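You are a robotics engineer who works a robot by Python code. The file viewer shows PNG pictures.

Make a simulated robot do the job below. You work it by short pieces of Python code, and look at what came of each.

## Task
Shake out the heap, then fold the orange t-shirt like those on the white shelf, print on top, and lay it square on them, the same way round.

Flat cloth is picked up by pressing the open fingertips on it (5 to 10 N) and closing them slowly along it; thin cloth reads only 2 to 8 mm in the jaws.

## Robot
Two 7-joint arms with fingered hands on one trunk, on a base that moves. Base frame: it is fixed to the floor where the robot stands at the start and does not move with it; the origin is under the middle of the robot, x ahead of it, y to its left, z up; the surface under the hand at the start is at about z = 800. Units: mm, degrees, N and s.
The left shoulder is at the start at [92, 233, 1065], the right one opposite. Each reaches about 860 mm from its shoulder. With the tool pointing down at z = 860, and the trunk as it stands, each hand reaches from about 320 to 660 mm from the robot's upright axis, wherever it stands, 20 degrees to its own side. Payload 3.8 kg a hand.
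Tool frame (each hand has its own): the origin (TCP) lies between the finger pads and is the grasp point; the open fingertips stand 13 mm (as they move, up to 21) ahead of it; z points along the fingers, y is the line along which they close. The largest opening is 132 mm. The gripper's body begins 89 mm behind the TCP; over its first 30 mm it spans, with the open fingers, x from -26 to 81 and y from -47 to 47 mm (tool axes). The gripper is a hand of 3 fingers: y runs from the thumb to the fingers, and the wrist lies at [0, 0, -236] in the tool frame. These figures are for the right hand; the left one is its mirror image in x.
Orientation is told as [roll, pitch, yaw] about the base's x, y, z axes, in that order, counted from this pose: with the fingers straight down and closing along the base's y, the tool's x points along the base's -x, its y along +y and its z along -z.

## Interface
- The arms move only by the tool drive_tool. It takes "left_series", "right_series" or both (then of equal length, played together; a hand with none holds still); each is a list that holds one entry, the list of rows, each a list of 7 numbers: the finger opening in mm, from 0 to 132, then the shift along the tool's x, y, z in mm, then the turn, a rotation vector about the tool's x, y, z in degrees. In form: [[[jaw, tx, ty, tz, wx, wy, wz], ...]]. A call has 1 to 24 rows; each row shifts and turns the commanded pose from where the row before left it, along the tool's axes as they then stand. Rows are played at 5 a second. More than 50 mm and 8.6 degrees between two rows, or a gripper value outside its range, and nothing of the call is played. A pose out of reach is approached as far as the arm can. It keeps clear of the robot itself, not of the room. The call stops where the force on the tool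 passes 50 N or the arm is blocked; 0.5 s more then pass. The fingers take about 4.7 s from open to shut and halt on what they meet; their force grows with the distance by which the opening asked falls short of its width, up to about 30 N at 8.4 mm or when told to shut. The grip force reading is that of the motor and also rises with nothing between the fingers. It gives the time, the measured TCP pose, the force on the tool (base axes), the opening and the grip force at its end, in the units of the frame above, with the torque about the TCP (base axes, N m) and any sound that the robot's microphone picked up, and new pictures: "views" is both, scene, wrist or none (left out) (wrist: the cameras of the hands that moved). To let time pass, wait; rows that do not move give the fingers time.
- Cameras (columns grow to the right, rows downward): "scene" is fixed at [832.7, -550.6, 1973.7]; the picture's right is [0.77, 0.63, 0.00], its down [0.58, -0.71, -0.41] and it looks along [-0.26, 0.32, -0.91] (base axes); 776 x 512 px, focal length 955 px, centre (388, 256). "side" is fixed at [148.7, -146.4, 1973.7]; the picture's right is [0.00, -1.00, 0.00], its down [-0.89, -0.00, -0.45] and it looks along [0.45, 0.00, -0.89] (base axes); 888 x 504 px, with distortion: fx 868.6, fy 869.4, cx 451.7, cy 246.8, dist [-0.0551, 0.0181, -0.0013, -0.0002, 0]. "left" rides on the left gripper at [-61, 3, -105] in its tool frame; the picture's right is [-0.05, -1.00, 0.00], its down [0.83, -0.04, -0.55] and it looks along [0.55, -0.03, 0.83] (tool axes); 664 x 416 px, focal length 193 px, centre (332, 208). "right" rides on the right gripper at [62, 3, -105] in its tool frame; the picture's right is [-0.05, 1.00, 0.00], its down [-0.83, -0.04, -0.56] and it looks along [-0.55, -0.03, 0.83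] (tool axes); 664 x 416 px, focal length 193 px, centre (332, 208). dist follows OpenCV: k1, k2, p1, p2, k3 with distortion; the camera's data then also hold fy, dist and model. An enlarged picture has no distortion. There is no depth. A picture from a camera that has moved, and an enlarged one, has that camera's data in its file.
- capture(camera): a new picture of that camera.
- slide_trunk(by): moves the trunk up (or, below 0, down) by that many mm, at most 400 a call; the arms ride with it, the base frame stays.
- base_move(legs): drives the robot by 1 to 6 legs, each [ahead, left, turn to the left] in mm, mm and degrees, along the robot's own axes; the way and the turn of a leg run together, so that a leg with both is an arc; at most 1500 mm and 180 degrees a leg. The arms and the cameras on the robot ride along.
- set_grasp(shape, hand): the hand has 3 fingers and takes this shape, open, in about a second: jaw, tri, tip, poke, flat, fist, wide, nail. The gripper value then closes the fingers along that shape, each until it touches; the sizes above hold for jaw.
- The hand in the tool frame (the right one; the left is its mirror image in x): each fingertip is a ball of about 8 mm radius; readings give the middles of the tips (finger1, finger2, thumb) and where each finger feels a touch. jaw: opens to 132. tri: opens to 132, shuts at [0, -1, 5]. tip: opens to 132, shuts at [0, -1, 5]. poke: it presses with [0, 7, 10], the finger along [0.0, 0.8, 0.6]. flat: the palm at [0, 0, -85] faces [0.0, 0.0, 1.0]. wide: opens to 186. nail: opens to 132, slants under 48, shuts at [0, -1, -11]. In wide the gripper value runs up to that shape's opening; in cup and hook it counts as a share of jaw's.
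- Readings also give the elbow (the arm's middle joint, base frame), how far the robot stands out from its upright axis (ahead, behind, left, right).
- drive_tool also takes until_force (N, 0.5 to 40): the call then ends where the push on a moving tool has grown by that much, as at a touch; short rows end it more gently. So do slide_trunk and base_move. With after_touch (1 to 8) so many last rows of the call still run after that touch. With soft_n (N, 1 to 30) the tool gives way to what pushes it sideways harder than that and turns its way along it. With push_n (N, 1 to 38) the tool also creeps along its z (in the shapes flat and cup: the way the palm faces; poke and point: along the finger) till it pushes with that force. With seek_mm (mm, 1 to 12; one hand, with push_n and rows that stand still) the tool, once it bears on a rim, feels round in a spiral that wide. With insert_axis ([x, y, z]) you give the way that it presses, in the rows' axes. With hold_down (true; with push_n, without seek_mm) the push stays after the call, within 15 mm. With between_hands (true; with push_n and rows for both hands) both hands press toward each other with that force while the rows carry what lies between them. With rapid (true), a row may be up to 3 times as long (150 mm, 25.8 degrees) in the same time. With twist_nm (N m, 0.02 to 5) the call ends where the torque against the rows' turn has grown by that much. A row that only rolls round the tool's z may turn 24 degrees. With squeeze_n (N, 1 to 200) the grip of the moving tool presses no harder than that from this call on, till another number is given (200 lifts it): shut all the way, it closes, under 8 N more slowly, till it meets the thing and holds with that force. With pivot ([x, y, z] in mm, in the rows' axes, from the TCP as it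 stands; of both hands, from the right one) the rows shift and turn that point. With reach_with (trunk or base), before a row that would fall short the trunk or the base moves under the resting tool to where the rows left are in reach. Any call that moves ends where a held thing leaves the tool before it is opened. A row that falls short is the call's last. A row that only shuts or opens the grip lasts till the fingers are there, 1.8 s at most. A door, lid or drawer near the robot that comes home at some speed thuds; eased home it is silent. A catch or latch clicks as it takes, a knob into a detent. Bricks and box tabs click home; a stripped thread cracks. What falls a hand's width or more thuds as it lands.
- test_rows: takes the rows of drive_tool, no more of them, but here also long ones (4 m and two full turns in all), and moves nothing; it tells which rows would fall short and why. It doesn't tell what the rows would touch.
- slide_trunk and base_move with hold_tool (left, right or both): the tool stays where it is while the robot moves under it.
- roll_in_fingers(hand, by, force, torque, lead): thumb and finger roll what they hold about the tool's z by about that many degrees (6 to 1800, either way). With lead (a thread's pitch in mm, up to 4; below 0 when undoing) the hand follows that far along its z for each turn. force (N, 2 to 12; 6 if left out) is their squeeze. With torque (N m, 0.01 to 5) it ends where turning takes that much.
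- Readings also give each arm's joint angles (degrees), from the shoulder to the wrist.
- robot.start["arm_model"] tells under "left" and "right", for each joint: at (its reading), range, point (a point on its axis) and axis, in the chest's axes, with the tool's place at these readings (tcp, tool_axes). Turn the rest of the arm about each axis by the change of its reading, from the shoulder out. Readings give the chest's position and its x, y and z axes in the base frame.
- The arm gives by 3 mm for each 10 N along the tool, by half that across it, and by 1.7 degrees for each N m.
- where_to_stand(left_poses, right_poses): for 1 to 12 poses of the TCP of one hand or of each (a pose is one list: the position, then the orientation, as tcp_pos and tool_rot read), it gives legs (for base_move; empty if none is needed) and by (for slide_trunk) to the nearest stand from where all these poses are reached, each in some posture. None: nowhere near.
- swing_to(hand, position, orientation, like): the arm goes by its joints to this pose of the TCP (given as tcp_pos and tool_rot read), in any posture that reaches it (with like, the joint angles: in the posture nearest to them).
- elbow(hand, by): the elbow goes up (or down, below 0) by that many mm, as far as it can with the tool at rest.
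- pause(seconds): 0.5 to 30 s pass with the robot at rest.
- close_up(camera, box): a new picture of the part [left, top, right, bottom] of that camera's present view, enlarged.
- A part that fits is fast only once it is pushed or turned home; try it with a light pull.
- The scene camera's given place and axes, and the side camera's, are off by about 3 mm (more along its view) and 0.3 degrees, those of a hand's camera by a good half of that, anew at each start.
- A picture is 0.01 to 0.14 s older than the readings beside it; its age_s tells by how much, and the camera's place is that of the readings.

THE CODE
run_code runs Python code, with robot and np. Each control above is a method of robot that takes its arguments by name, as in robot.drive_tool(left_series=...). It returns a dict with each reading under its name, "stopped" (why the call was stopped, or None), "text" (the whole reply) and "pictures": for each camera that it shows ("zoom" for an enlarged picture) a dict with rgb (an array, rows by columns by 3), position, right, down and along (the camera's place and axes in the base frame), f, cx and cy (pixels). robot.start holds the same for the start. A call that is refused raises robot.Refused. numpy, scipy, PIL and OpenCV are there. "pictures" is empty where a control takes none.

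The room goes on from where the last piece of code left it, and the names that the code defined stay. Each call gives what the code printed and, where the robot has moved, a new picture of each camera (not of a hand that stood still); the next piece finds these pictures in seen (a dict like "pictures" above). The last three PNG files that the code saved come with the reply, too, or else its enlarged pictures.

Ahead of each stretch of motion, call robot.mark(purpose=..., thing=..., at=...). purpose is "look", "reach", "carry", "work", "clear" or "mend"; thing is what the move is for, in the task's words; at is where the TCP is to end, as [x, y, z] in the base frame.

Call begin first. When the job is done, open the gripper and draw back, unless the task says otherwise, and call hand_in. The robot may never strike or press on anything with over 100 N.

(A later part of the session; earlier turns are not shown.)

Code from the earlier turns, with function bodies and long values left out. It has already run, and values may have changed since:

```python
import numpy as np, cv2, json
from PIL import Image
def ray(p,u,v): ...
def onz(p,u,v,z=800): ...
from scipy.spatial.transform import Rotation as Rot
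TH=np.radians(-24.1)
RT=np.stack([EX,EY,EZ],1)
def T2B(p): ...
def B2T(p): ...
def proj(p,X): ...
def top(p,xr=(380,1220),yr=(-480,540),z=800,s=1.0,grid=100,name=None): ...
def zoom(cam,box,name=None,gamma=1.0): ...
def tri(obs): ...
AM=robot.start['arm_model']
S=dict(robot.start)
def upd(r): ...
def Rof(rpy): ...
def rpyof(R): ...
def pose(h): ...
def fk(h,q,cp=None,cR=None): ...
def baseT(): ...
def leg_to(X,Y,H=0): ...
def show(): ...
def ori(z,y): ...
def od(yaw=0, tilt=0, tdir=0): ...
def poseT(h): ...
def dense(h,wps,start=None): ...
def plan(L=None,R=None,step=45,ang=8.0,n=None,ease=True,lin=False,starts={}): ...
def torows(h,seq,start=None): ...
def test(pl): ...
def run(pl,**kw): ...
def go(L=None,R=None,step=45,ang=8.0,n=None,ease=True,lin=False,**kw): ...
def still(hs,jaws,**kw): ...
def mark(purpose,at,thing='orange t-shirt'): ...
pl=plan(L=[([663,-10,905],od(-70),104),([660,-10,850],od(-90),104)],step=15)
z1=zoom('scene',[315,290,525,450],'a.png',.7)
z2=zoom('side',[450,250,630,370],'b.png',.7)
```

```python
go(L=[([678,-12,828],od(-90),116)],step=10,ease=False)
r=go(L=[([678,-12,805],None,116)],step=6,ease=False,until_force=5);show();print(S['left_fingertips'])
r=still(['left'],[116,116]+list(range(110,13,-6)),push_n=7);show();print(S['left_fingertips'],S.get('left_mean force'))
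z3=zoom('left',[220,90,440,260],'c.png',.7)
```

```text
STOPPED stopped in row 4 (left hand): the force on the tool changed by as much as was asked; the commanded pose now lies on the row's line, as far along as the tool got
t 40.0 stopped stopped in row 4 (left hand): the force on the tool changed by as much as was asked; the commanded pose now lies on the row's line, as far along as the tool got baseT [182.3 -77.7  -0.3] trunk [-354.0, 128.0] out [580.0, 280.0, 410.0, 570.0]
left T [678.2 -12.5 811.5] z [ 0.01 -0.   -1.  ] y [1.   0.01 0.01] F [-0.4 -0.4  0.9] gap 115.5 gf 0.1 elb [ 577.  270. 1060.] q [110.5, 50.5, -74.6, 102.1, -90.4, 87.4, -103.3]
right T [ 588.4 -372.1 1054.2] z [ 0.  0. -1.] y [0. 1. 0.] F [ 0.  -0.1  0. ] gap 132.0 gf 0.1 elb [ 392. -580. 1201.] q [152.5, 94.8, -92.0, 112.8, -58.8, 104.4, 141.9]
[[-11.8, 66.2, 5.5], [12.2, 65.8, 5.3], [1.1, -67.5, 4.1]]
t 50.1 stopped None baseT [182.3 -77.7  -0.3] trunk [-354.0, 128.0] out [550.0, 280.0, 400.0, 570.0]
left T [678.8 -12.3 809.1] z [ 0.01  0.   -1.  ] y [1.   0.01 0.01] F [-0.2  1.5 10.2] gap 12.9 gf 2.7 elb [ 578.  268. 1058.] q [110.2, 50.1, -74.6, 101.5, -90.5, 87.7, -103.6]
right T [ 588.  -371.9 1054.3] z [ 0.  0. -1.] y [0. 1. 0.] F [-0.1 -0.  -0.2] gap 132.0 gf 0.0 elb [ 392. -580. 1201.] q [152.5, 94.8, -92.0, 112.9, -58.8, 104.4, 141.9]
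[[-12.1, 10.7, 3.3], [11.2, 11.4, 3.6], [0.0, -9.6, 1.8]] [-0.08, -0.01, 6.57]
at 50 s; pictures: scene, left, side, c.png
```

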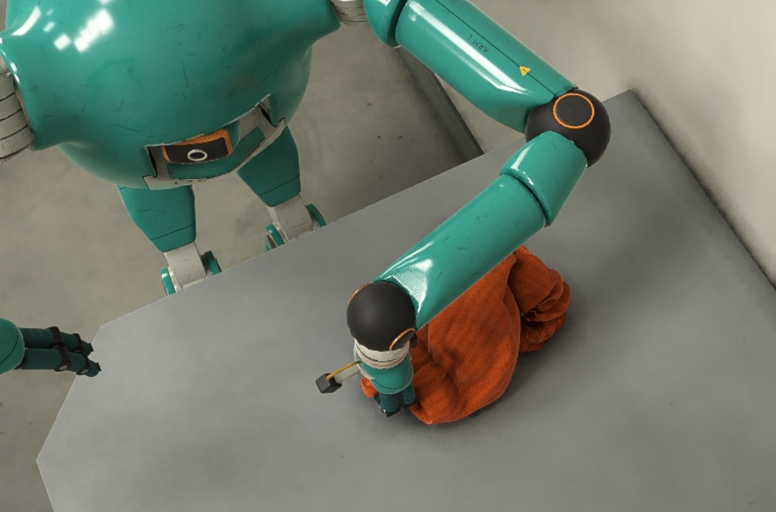

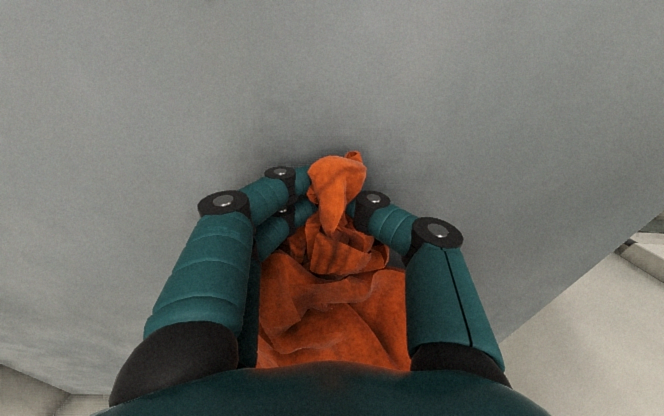

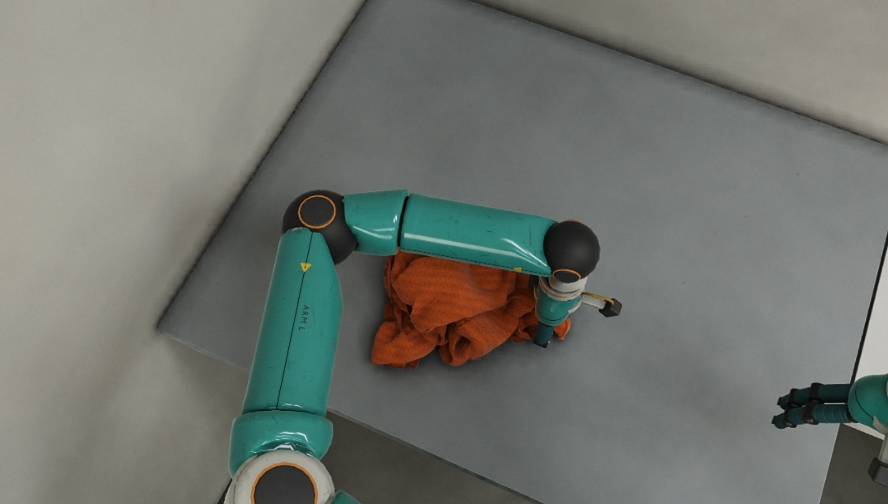

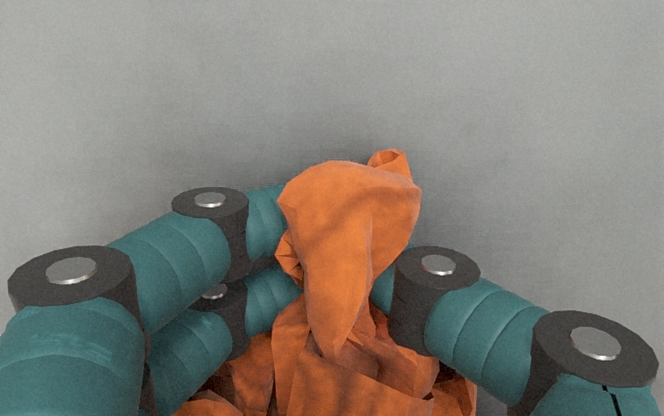

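```python
r=still(['left'],[0,0]);show();print(S['left_fingertips'])
mark('work',[670,0,1010])
r=go(L=[([678,-10,870],od(-90,2),0),([670,0,1010],od(-90,18),0)],step=25);show();print(S['left_fingertips'])
```

```text
t 51.0 stopped None baseT [182.3 -77.7  -0.3] trunk [-354.0, 128.0] out [550.0, 280.0, 400.0, 570.0]
left T [679.3 -12.3 808.7] z [ 0.01  0.   -1.  ] y [1.   0.01 0.01] F [1.2 0.1 7.9] gap 12.0 gf 30.0 elb [ 578.  268. 1057.] q [110.2, 50.1, -74.6, 101.6, -90.7, 87.6, -103.6]
right T [ 588.2 -372.1 1054.3] z [ 0.  0. -1.] y [0. 1. 0.] F [-0.1 -0.3 -0.2] gap 132.0 gf 0.0 elb [ 392. -580. 1201.] q [152.5, 94.8, -92.0, 112.8, -58.8, 104.4, 141.9]
[[-12.2, 7.4, 2.7], [11.2, 11.4, 3.6], [0.0, -7.1, 2.2]]
t 53.4 stopped None baseT [182.3 -77.7  -0.3] trunk [-354.0, 128.0] out [530.0, 280.0, 430.0, 570.0]
left T [6.6980e+02 1.0000e+00 1.0066e+03] z [ 0.3  -0.   -0.95] y [ 0.95 -0.    0.3 ] F [-0.4 -0.4 -0.4] gap 10.5 gf 30.3 elb [ 551.  288. 1163.] q [128.3, 58.7, -64.5, 111.8, -85.2, 99.5, -97.4]
right T [ 588.6 -372.  1054.1] z [ 0.  0. -1.] y [0. 1. 0.] F [-0.1 -0.  -0.1] gap 132.0 gf 0.0 elb [ 392. -579. 1202.] q [152.5, 94.8, -92.0, 112.9, -58.8, 104.4, 141.9]
[[-12.2, 7.4, 2.7], [12.0, 11.8, 3.7], [0.0, -7.1, 2.2]]
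at 54 s; pictures: scene, left, side
```

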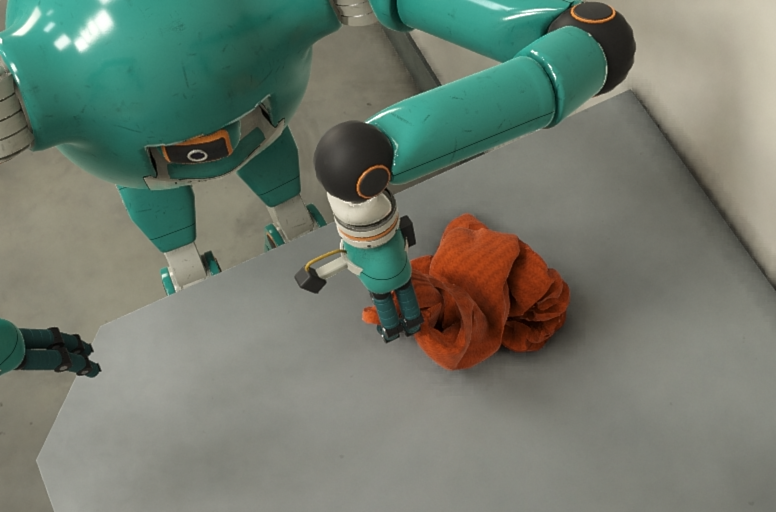

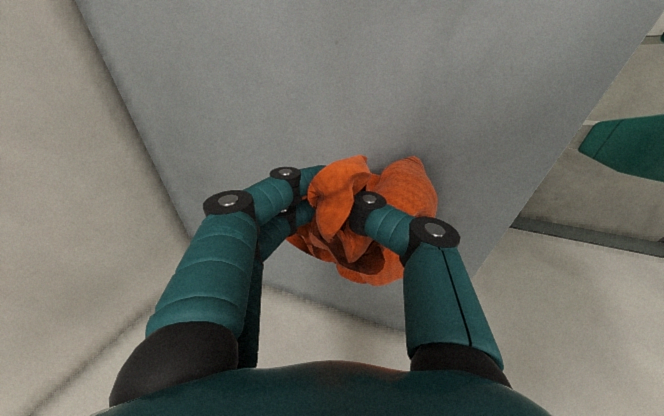

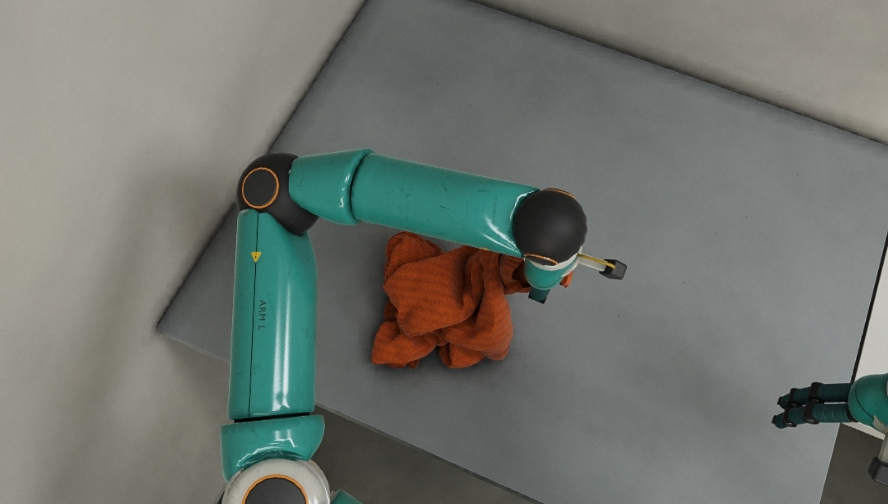

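```python
pl=plan(L=[([680,30,1250],od(-90,50),0),([690,40,1500],od(-90,75),0),([680,40,1660],od(-90,92),0)],
        R=[([600,-350,1040],od(35,15,90),120),([620,-330,1020],od(70,32,90),100),([640,-320,1000],od(90,45,90),90)],step=42)
test(pl)
mark('work',[680,40,1660])
run(pl);show()
```

```text
17 rows: left hand would fall short: row 16, 17 (row 16: joint 1, 5 at its end (1 is at the shoulder); short by 12.0 mm and 1.0 degrees; the last pose is in reach with the trunk moved by 50.0 mm; with reach_with the robot looks for a place from which the rows are in reach)
left fingertips at the last pose, as now bent (base frame): [[635.0, -252.0, 1666.0], [646.0, -231.0, 1671.0], [639.0, -241.0, 1652.0]]
right fingertips at the last pose, as now bent (base frame): [[384.0, -528.0, 988.0], [391.0, -512.0, 1005.0], [523.0, -582.0, 997.0]]
t 60.8 stopped None baseT [182.3 -77.7  -0.3] trunk [-354.0, 128.0] out [530.0, 280.0, 290.0, 600.0]
left T [ 683.8   41.7 1626.4] z [ 1.    0.   -0.02] y [0.02 0.   1.  ] F [-0.2 -0.8 -1.2] gap 7.8 gf 30.3 elb [ 445.  126. 1344.] q [169.9, 31.6, -19.9, 45.6, -163.7, 96.1, -161.9]
right T [ 637.8 -321.3 1002.7] z [ 0.    0.69 -0.73] y [-1.    0.03  0.03] F [ 0.   0.  -0.1] gap 87.6 gf 0.1 elb [ 366. -608. 1154.] q [129.0, 103.4, -90.9, 106.6, -34.4, 71.6, 27.1]
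at 61 s; pictures: scene, right, left, side
```

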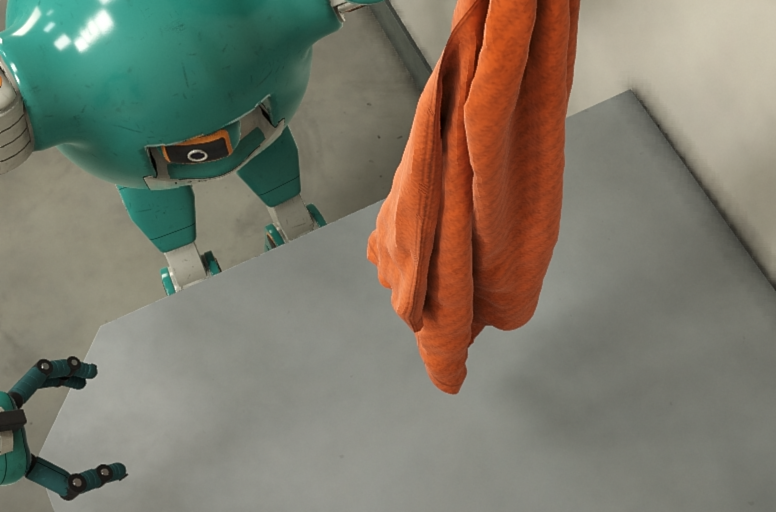

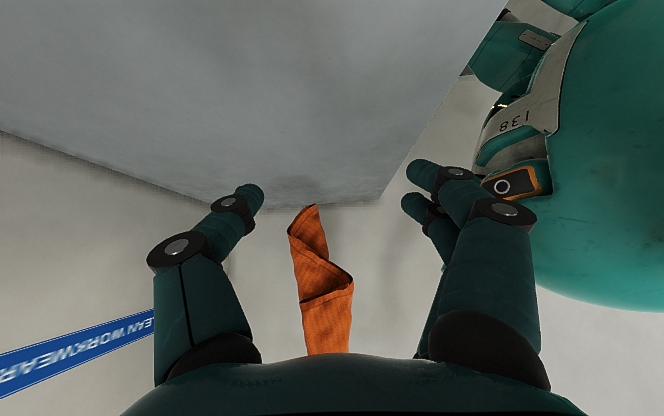

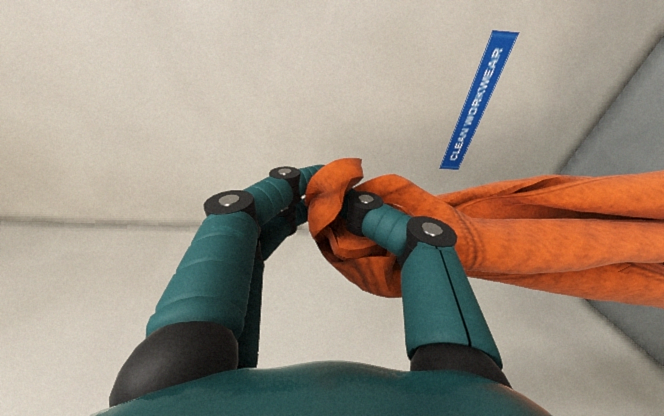

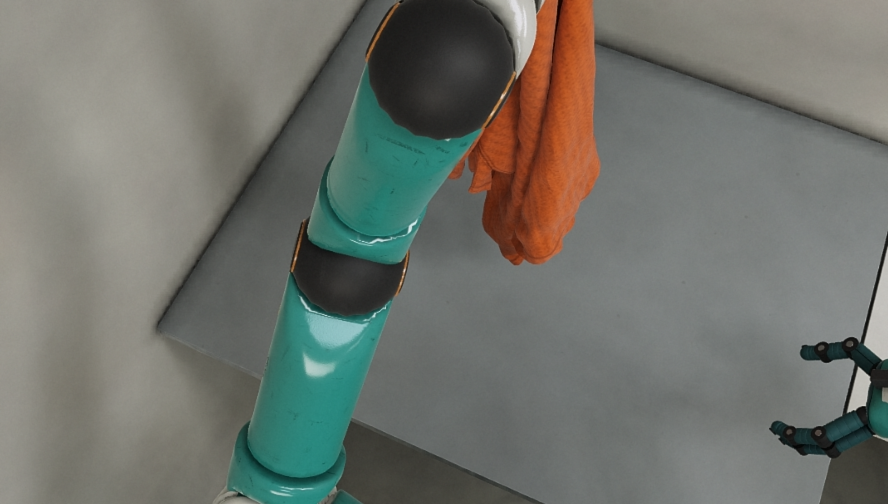

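```python
z1=zoom('scene',[330,150,630,410],'a.png',.8);z2=zoom('right',[230,190,410,360],'b.png',.7);z3=zoom('side',[410,100,650,280],'c.png',.7)
```

```text
at 63 s; pictures: a.png, b.png, c.png
```

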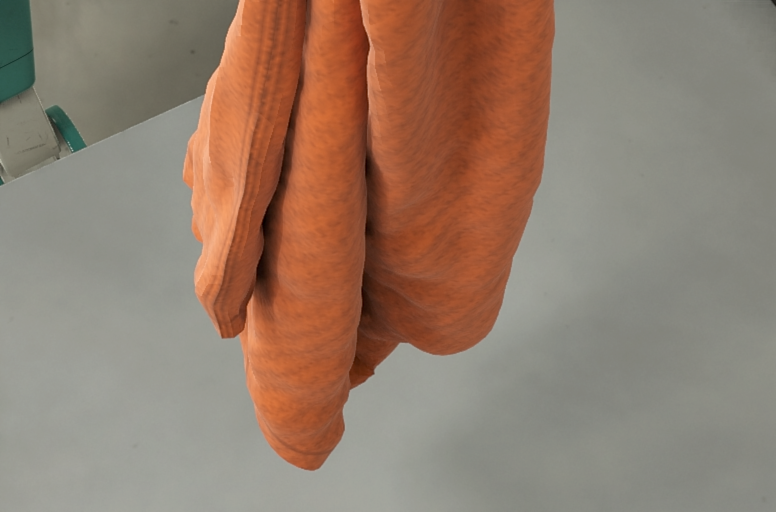

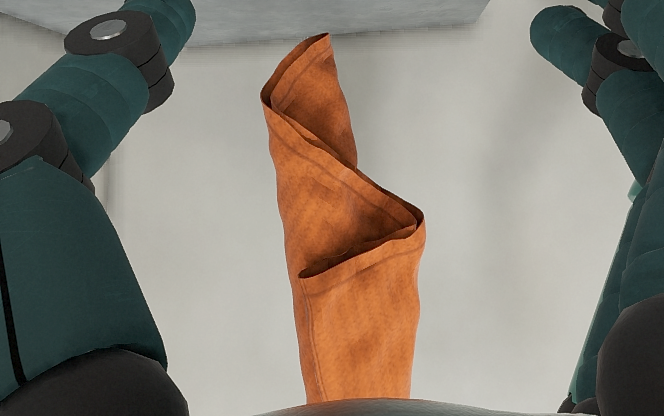

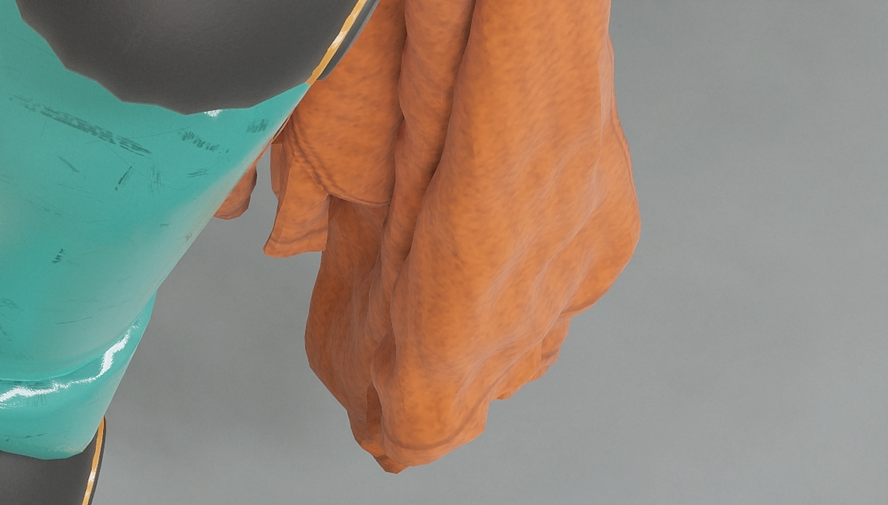

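```python
z1=zoom('scene',[340,200,520,400],'a.png',.8);z2=zoom('right',[250,195,400,360],'b.png',.7);z3=zoom('left',[280,120,664,340],'c.png',.7)
r=robot.capture(camera='right');print(r['text'])
```

```text
taken
at 63 s; pictures: a.png, b.png, c.png
```

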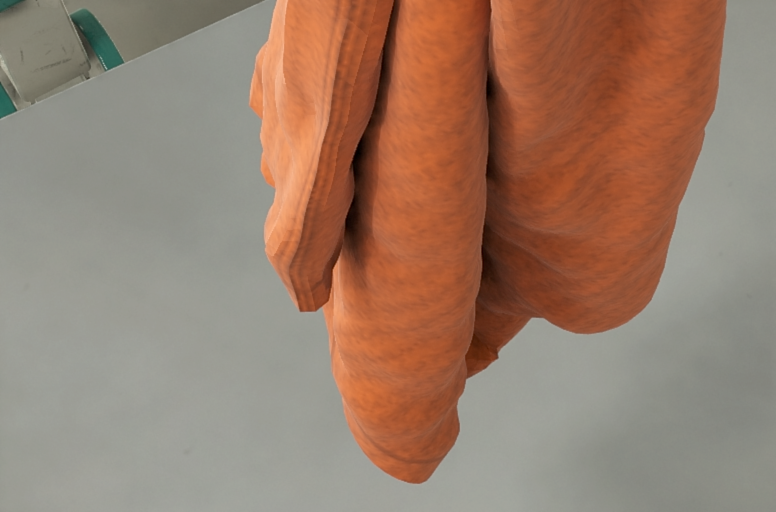

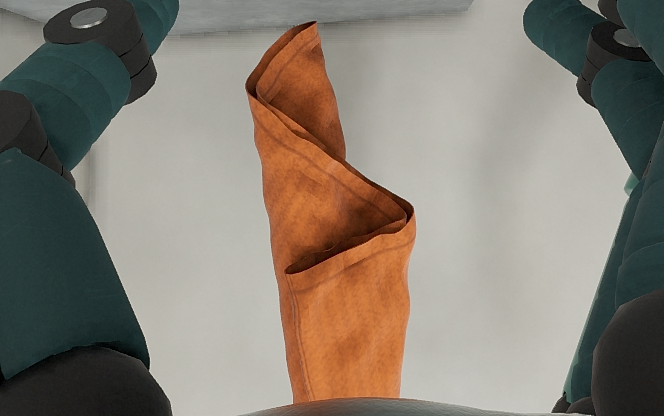

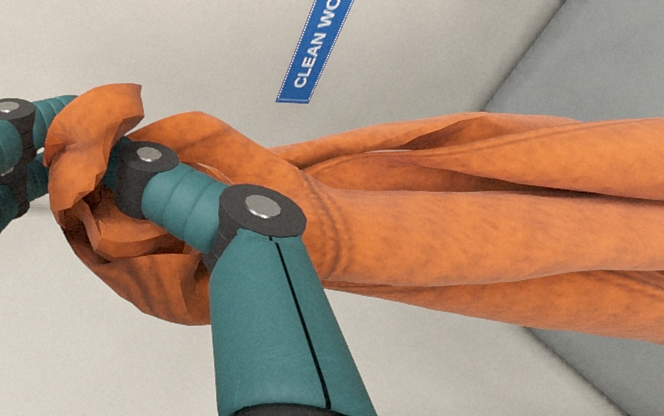

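```python
z4=zoom('side',[410,100,650,280])
def triT(obs):
    X,e=tri(obs);return B2T(X).round(),e
print('A',triT([(z1,308,311),(z2,287,272)]))
print('bend1',triT([(z1,252,105),(z2,412,208)]),triT([(z4,400,448),(z2,412,208)]))
print('bend2',triT([(z1,420,482),(z2,248,92)]))
print('B',triT([(z4,392,472),(z2,315,22)]),triT([(z1,497,358),(z2,315,22)]))
print('seam up',triT([(z1,360,20),(z2,298,400)]),triT([(z1,335,150),(z2,293,330)]))
def draw(p,pts,name,col=(0,255,255)):
    im=np.ascontiguousarray(p['rgb']).copy()
    for i,q in enumerate(pts):
        u,v=proj(p,T2B(q));cv2.circle(im,(int(u),int(v)),3,col,1);cv2.putText(im,str(i),(int(u)+4,int(v)),0,.4,col,1)
    Image.fromarray(im).save(name)
def epi(p,uv,q,name,lo=200,hi=700):
    d=ray(p,*uv);d/=np.linalg.norm(d)
    pts=[B2T(np.array(p['position'])+d*t) for t in np.linspace(lo,hi,11)]
    draw(q,pts,name);return pts
pts=epi(z2,(287,272),z1,'a.png',350,550);print(np.round(pts))
epi(z2,(287,272),z4,'b.png',350,550)
```

```text
A (array([ 716.,  -16., 1134.]), array([3.5, 3.5]))
bend1 (array([ 613.,   11., 1093.]), array([1., 1.])) (array([ 614.,   38., 1097.]), array([0.8, 0.8]))
bend2 (array([755.,  18., 982.]), array([3.2, 3.2]))
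B (array([695.,  60., 906.]), array([2.3, 2.3])) (array([699.,  93., 899.]), array([2.4, 2.4]))
seam up (array([ 697.,   23., 1252.]), array([27.4, 27.4])) (array([ 703.,    8., 1190.]), array([19.8, 19.8]))
[[ 701. -103. 1113.]
 [ 706.  -83. 1118.]
 [ 710.  -64. 1122.]
 [ 714.  -45. 1126.]
 [ 718.  -26. 1131.]
 [ 722.   -7. 1135.]
 [ 726.   12. 1139.]
 [ 730.   31. 1144.]
 [ 734.   50. 1148.]
 [ 738.   69. 1152.]
 [ 742.   89. 1156.]]
at 63 s; pictures: a.png, b.png
```

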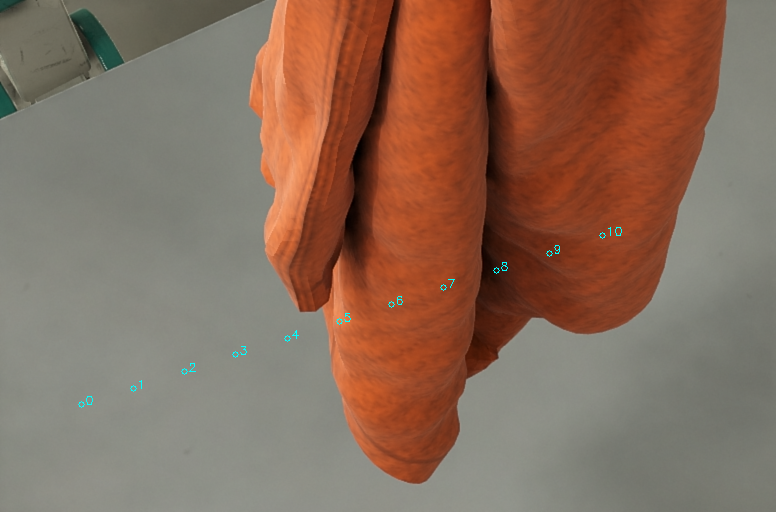

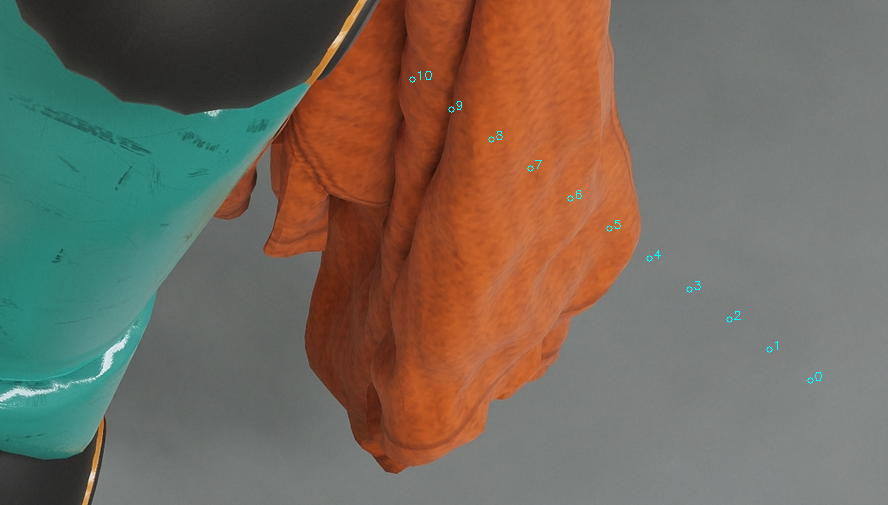

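```python
np.set_printoptions(suppress=True,precision=2)
from scipy.optimize import least_squares
def chest(bX=None,bY=None,bH=None):
    cp=np.array(S['chest position'],float);cR=np.array(S['chest axes']).T
    if bX is None: return cp,cR
    x,y,h=S['robot x, y, heading'];Rz=Rot.from_euler('z',bH+np.degrees(TH)-h,degrees=True).as_matrix()
    return T2B([bX,bY,0])+Rz@(cp-[x,y,0]),Rz@cR
def ik(h,pT,RTo,q0=None,ch=None,w=0.02):
    cp,cR=chest() if ch is None else ch
    q0=np.array(S[h+'_joint angles'] if q0 is None else q0,float);rg=np.array(AM[h]['range'])
    p=T2B(pT);R=RT@RTo;mid=rg.mean(1);half=(rg[:,1]-rg[:,0])/2
    def f(q):
        a,b,_,_=fk(h,q,cp,cR)
        return np.r_[a-p,5*Rot.from_matrix(b@R.T).as_rotvec(degrees=True),w*(q-q0),2*((q-mid)/half)**6]
    s=least_squares(f,np.clip(q0,rg[:,0]+.1,rg[:,1]-.1),bounds=(rg[:,0],rg[:,1]))
    return s.x,np.linalg.norm(s.fun[:3]),np.linalg.norm(s.fun[3:6])/5,B2T(fk(h,s.x,cp,cR)[2][3])
def Rz(a): return Rot.from_euler('z',a,degrees=True).as_matrix()
pL,RL=poseT('left')
q=None
for a,p in [(-30,(680,30,1605)),(-60,(670,10,1585)),(-90,(660,0,1570)),(-110,(650,0,1560))]:
    q,e1,e2,el=ik('left',p,Rz(a)@RL,q);print(a,q.round(),round(e1,1),round(e2,1),el.round())
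q=None
for z_,p in [((0,.9,-.4),(630,-200,1050)),((0,1,0),(630,-100,1090)),((0,1,0),(630,-10,1090))]:
    q,e1,e2,el=ik('right',p,ori(z_,(-1,0,0)),q);print(q.round(),round(e1,1),round(e2,1),el.round())
pl=plan(L=[([670,10,1585],Rz(-50)@RL,0),([660,0,1570],Rz(-90)@RL,0)],R=[([630,-250,1050],ori((0,.9,-.4),(-1,0,0)),60),([620,-170,1085],ori((0,1,-.1),(-1,0,0)),50)],ang=6)
test(pl)
```

```text
-30 [ 162.   46.  -22.   57. -123.   88. -165.] 0.0 0.0 [ 474.  210. 1317.]
-60 [ 152.   54.  -21.   60.  -90.   78. -172.] 16.1 4.0 [ 497.  254. 1279.]
-90 [ 141.   39.   11.   64.  -90.   90. -172.] 54.8 12.9 [ 548.  201. 1230.]
-110 [ 141.   28.   32.   61.  -90.  102. -172.] 78.3 16.3 [ 558.  149. 1219.]
[123.  98. -86. 115. -14.  50.  18.] 0.0 0.0 [ 394. -599. 1149.]
[103.  85. -67. 120.  12.  31.  -5.] 0.0 0.0 [ 454. -578. 1099.]
[109.  71. -71. 119.  10.  17.  -4.] 0.0 0.0 [ 516. -523. 1092.]
16 rows: left hand would fall short: row 10, 11, 12, 13, 14, 15 (row 10: joint 7 at its end (1 is at the shoulder); short by 3.0 mm and 6.0 degrees; the last pose is in reach with the trunk moved by 50.0 mm; with reach_with the robot looks for a place from which the rows are in reach)
left fingertips at the last pose, as now bent (base frame): [[590.0, -268.0, 1578.0], [611.0, -280.0, 1583.0], [603.0, -270.0, 1565.0]]
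right fingertips at the last pose, as now bent (base frame): [[449.0, -383.0, 1073.0], [450.0, -381.0, 1097.0], [548.0, -427.0, 1085.0]]
at 63 s; pictures: scene, side
```

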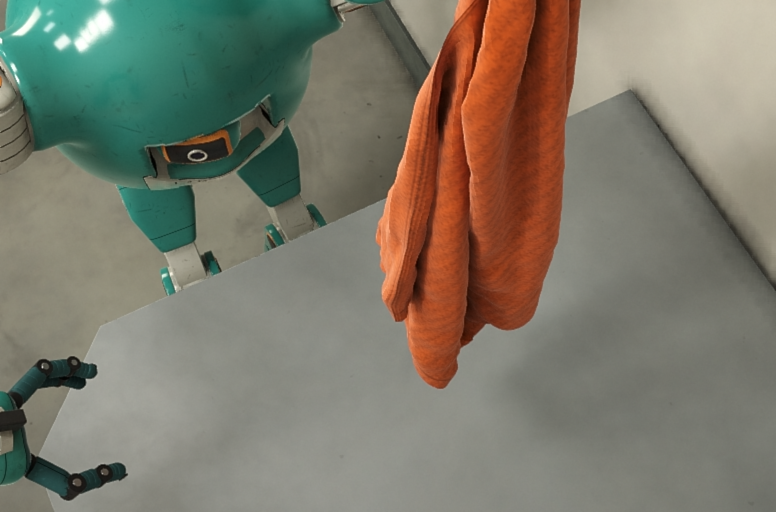

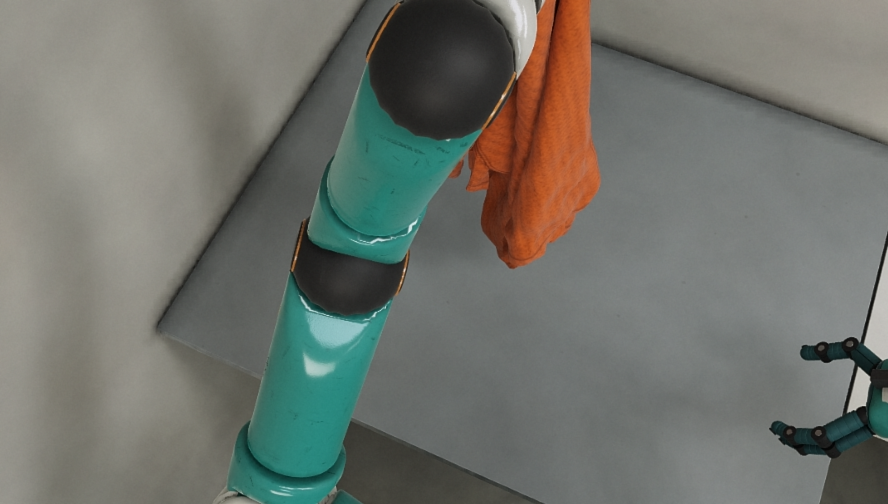

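```python
q=None
for a,ro,p in [(-30,-15,(675,30,1605)),(-60,-28,(660,15,1585)),(-90,-35,(645,0,1570))]:
    q,e1,e2,el=ik('left',p,Rz(a)@RL@Rz(ro),q);print(a,q.round(),round(e1,1),round(e2,1),el.round())
pl=plan(L=[([665,20,1590],Rz(-50)@RL@Rz(-25),0),([645,0,1570],Rz(-90)@RL@Rz(-35),0)],R=[([625,-260,1045],ori((0,.9,-.4),(-1,0,0)),70),([610,-200,1090],ori((0,1,-.15),(-1,0,0)),50)],ang=6)
r=test(pl)
if 'every row is in reach' in r['text']:
    mark('reach',[610,-200,1090])
    run(pl);show()
```

```text
-30 [ 161.   44.  -16.   57. -129.   91. -151.] 0.0 0.0 [ 479.  199. 1315.]
-60 [ 155.   46.   -6.   49. -102.   88. -154.] 0.0 0.0 [ 496.  218. 1294.]
-90 [ 161.   41.    7.   19.  -90.   97. -172.] 6.3 1.0 [ 477.  196. 1317.]
18 rows: left hand would fall short: row 17 (row 17: joint 7 at its end (1 is at the shoulder); short by 1.0 mm and 3.0 degrees; the last pose is in reach with the trunk moved by 100.0 mm; with reach_with the robot looks for a place from which the rows are in reach)
left fingertips at the last pose, as now bent (base frame): [[582.0, -264.0, 1583.0], [602.0, -276.0, 1573.0], [586.0, -262.0, 1566.0]]
right fingertips at the last pose, as now bent (base frame): [[428.0, -407.0, 1078.0], [429.0, -403.0, 1101.0], [526.0, -450.0, 1090.0]]
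at 63 s; pictures: scene, side
```

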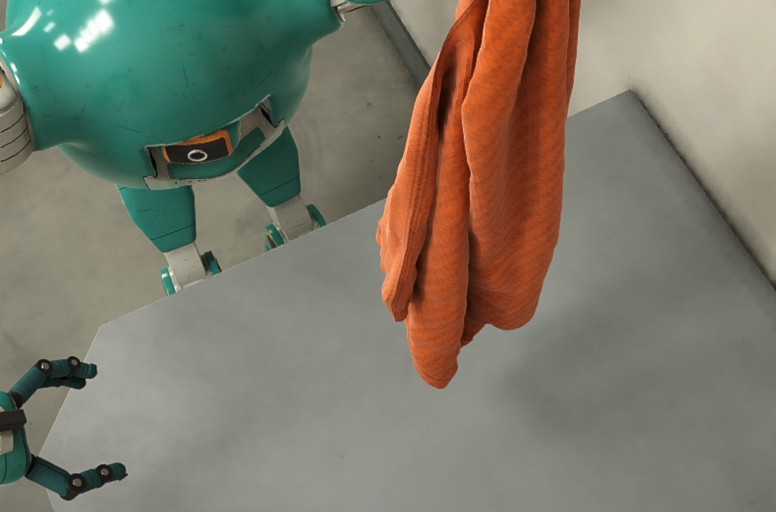

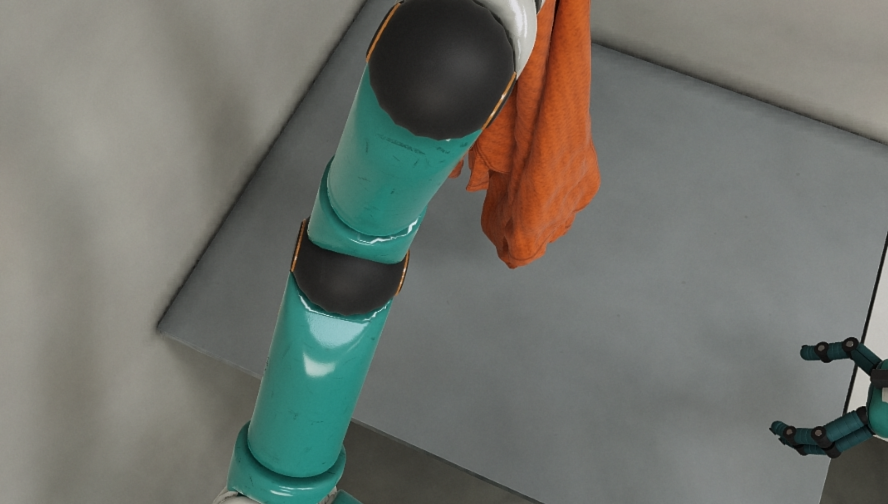

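```python
pl=plan(L=[([650,20,1590],Rz(-50)@RL@Rz(-28),0),([615,0,1560],Rz(-88)@RL@Rz(-45),0)],R=[([615,-260,1045],ori((0,.9,-.4),(-1,0,0)),70),([585,-200,1085],ori((0,1,-.15),(-1,0,0)),50)],ang=6)
r=test(pl)
if 'every row is in reach' in r['text']:
    mark('reach',[585,-200,1085])
    run(pl);show()
```

```text
18 rows: every row is in reach
left fingertips at the last pose, as now bent (base frame): [[557.0, -253.0, 1574.0], [575.0, -263.0, 1561.0], [558.0, -250.0, 1556.0]]
right fingertips at the last pose, as now bent (base frame): [[405.0, -397.0, 1073.0], [406.0, -393.0, 1096.0], [504.0, -440.0, 1085.0]]
t 67.3 stopped None baseT [182.3 -77.7  -0.3] trunk [-354.0, 128.0] out [480.0, 280.0, 360.0, 610.0]
left T [ 615.1   -0.2 1559.6] z [ 0.03 -1.   -0.02] y [0.7  0.01 0.71] F [ 0.2 -0.5 -1.3] gap 7.8 gf 30.0 elb [ 511.  186. 1286.] q [153.4, 37.9, 17.1, 40.2, -96.3, 100.7, -148.9]
right T [ 584.5 -200.2 1086. ] z [ 0.01  0.99 -0.15] y [-1.    0.01 -0.01] F [ 0.3 -0.4  0.2] gap 50.4 gf 0.0 elb [ 347. -616. 1147.] q [121.5, 107.0, -88.9, 125.1, 8.3, 46.2, -1.2]
at 68 s; pictures: scene, right, left, side
```

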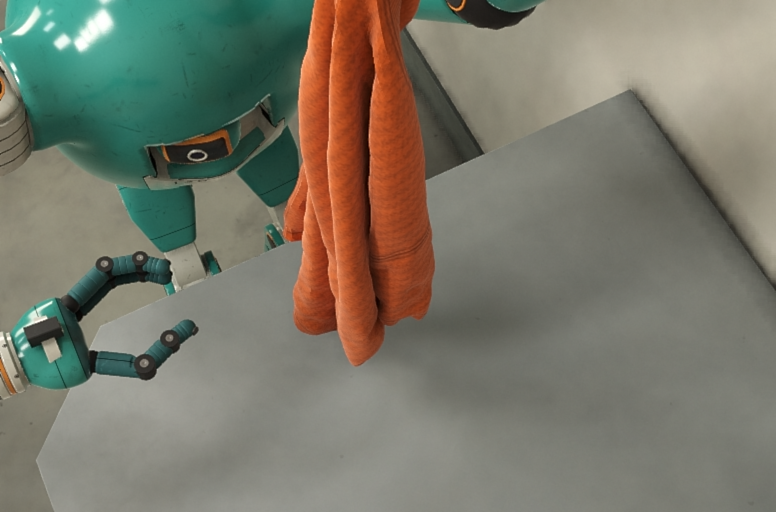

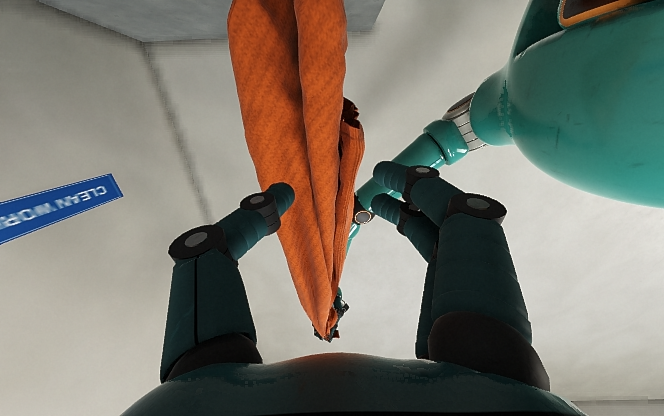

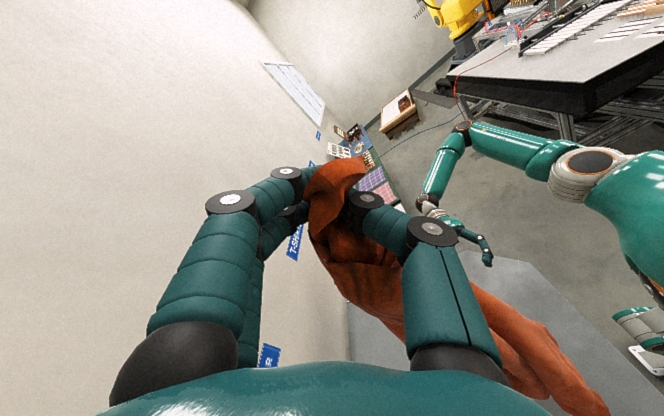

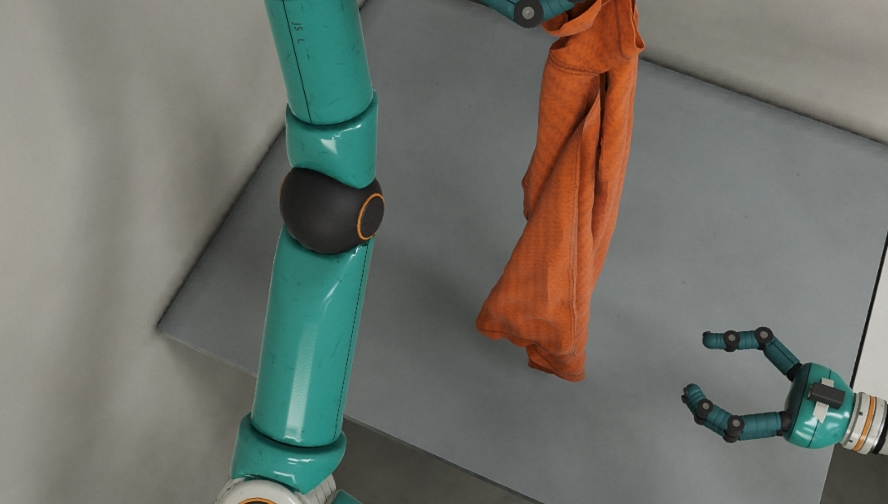

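```python
upd(robot.pause(seconds=3))
z1=zoom('scene',[230,160,470,380],'a.png',.8);z2=zoom('right',[220,0,440,240],'b.png',.7);z4=zoom('side',[440,220,700,400],'c.png',.7)
```

```text
at 73 s; pictures: scene, side, a.png, b.png, c.png
```

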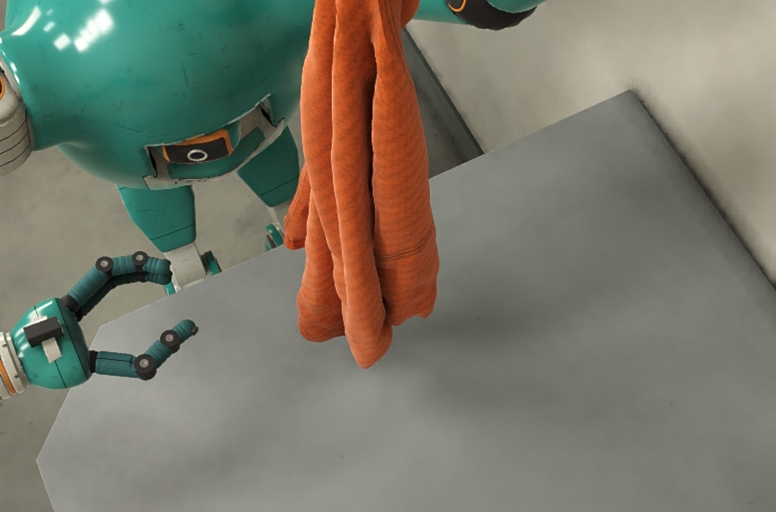

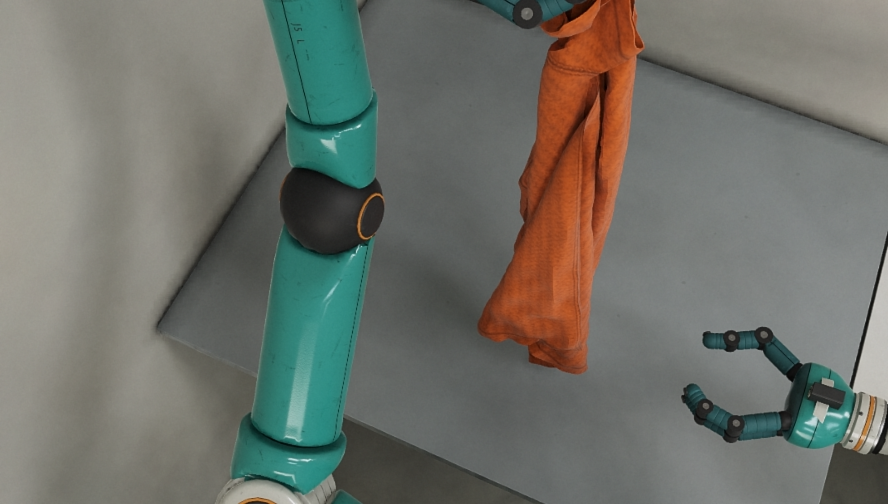

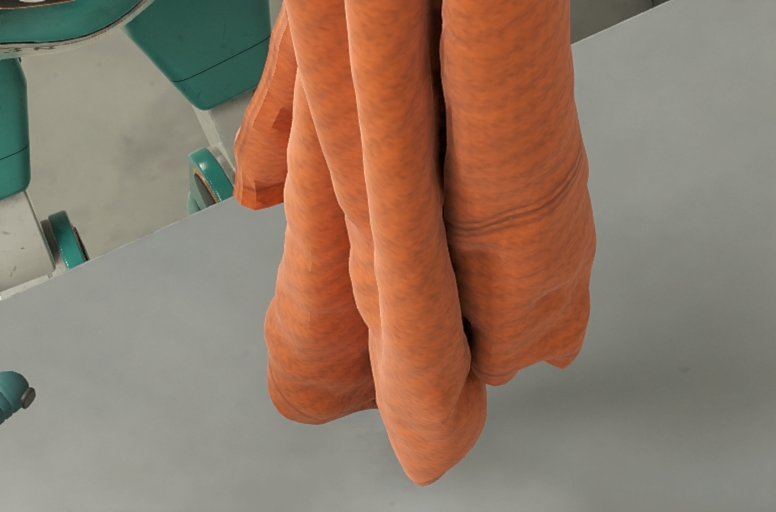

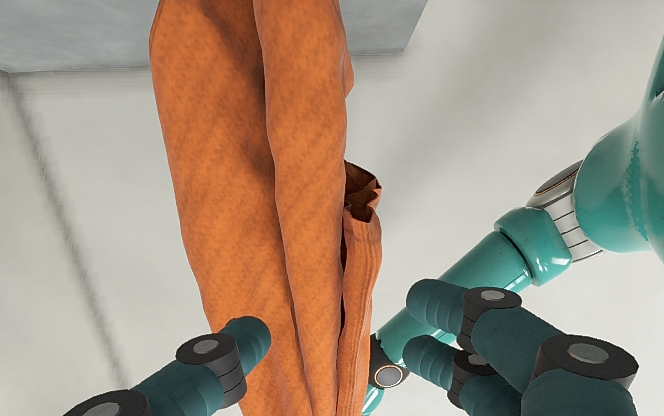

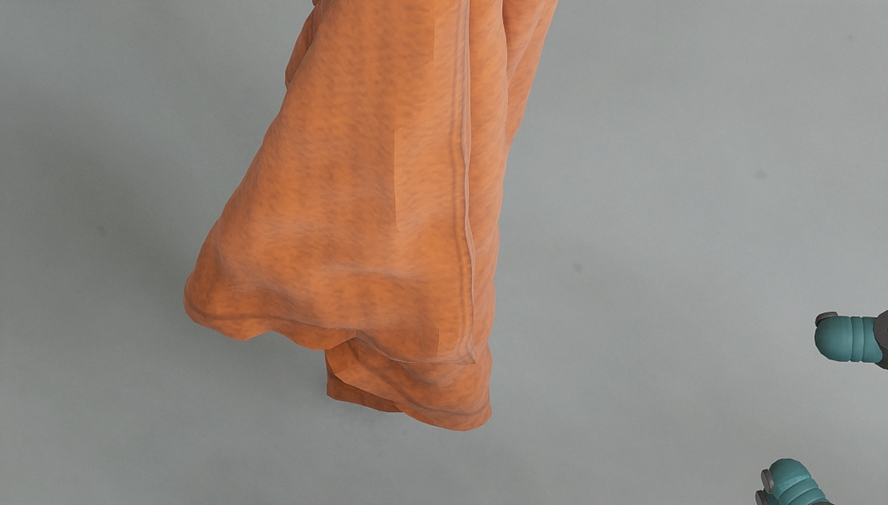

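```python
print('A',triT([(z1,245,208),(z2,360,218),(z4,474,362)]),triT([(z1,245,208),(z4,474,362)]),triT([(z2,360,218),(z4,474,362)]))
print('bend',triT([(z2,358,170),(z4,195,318)]))
print('hem mid',triT([(z2,380,190),(z4,350,338)]),triT([(z2,380,190),(z4,330,350)]))
print('pleat',triT([(z1,300,420),(z4,480,428)]))
for v in (100,200,300):
    d=ray(z4,468,v);o=np.array(z4['position'])
    print(v,[B2T(onz(z4,468,v,zz)).round() for zz in (1100,1150,1200,1250)])
pts=[(570,-10,1070),(570,-10,1100),(570,-10,1130),(570,-10,1160),(570,20,1100),(600,-10,1100)]
draw(z1,pts,'a.png');draw(z2,pts,'b.png');draw(z4,pts,'c.png')
```

```text
A (array([ 564.,  -68., 1051.]), array([3.1, 4.1, 1.5])) (array([ 562.,  -68., 1053.]), array([0.5, 0.5])) (array([ 566.,  -68., 1050.]), array([2.5, 2.5]))
bend (array([ 557.,   48., 1011.]), array([7.4, 7.4]))
hem mid (array([ 554.,  -18., 1035.]), array([4.2, 4.2])) (array([ 550.,  -12., 1033.]), array([0.7, 0.7]))
pleat (array([603., -78., 875.]), array([3.2, 3.2]))
100 [array([ 647.,  -27., 1100.]), array([ 621.,  -30., 1150.]), array([ 596.,  -32., 1200.]), array([ 570.,  -35., 1250.])]
200 [array([ 606.,  -43., 1100.]), array([ 582.,  -44., 1150.]), array([ 559.,  -46., 1200.]), array([ 535.,  -48., 1250.])]
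300 [array([ 566.,  -57., 1100.]), array([ 545.,  -58., 1150.]), array([ 524.,  -59., 1200.]), array([ 503.,  -60., 1250.])]
at 73 s; pictures: a.png, b.png, c.png
```

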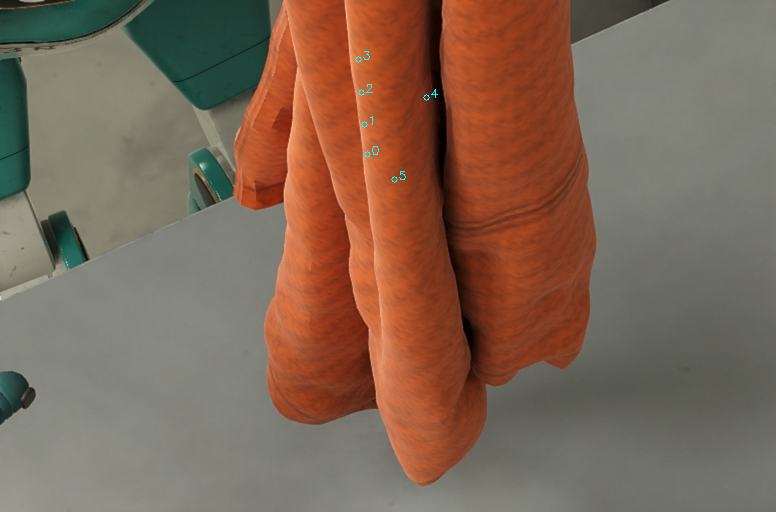

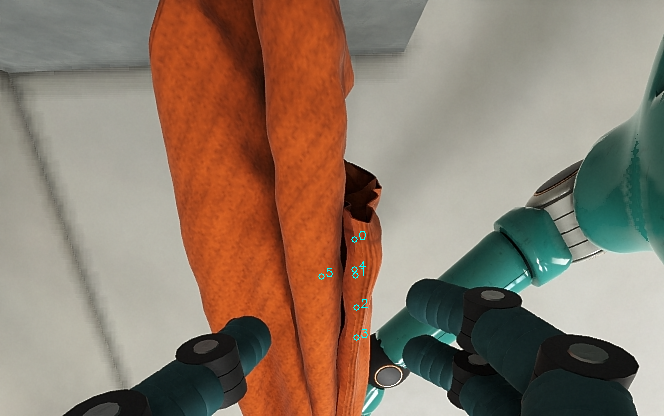

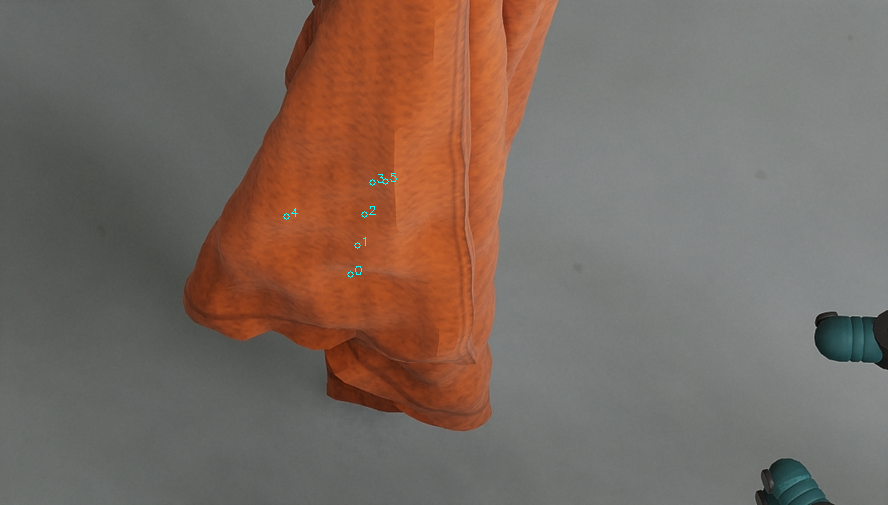

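```python
Rg=ori((0.17,1,0),(-1,0,0))
pl=plan(R=[([548,-125,1076],Rg,42),([547,-85,1075],Rg,40)],step=25)
test(pl)
mark('reach',[548,-35,1075])
run(pl);show()
z1=zoom('scene',[200,160,440,340],'a.png',.8);z2=zoom('right',[240,90,440,290],'b.png',.7);z4=zoom('side',[480,260,720,430],'c.png',.7)
```

```text
7 rows: every row is in reach
right fingertips at the last pose, as now bent (base frame): [[440.0, -278.0, 1063.0], [440.0, -278.0, 1087.0], [495.0, -316.0, 1075.0]]
t 79.0 stopped None baseT [182.3 -77.7  -0.3] trunk [-354.0, 128.0] out [480.0, 280.0, 360.0, 480.0]
left T [ 614.8    0.2 1559.4] z [ 0.04 -1.   -0.01] y [0.71 0.01 0.71] F [-0.1 -0.3 -1.4] gap 7.8 gf 29.9 elb [ 512.  183. 1284.] q [153.2, 37.1, 19.2, 41.1, -98.2, 101.2, -148.4]
right T [ 548.1  -84.5 1074.3] z [ 0.16  0.99 -0.  ] y [-0.99  0.16  0.  ] F [ 0.1 -0.4  0.2] gap 41.4 gf 0.0 elb [ 446. -490.  839.] q [56.5, 42.1, 0.0, 143.7, -92.1, 53.3, 88.7]
at 80 s; pictures: scene, right, side, a.png, b.png, c.png
```

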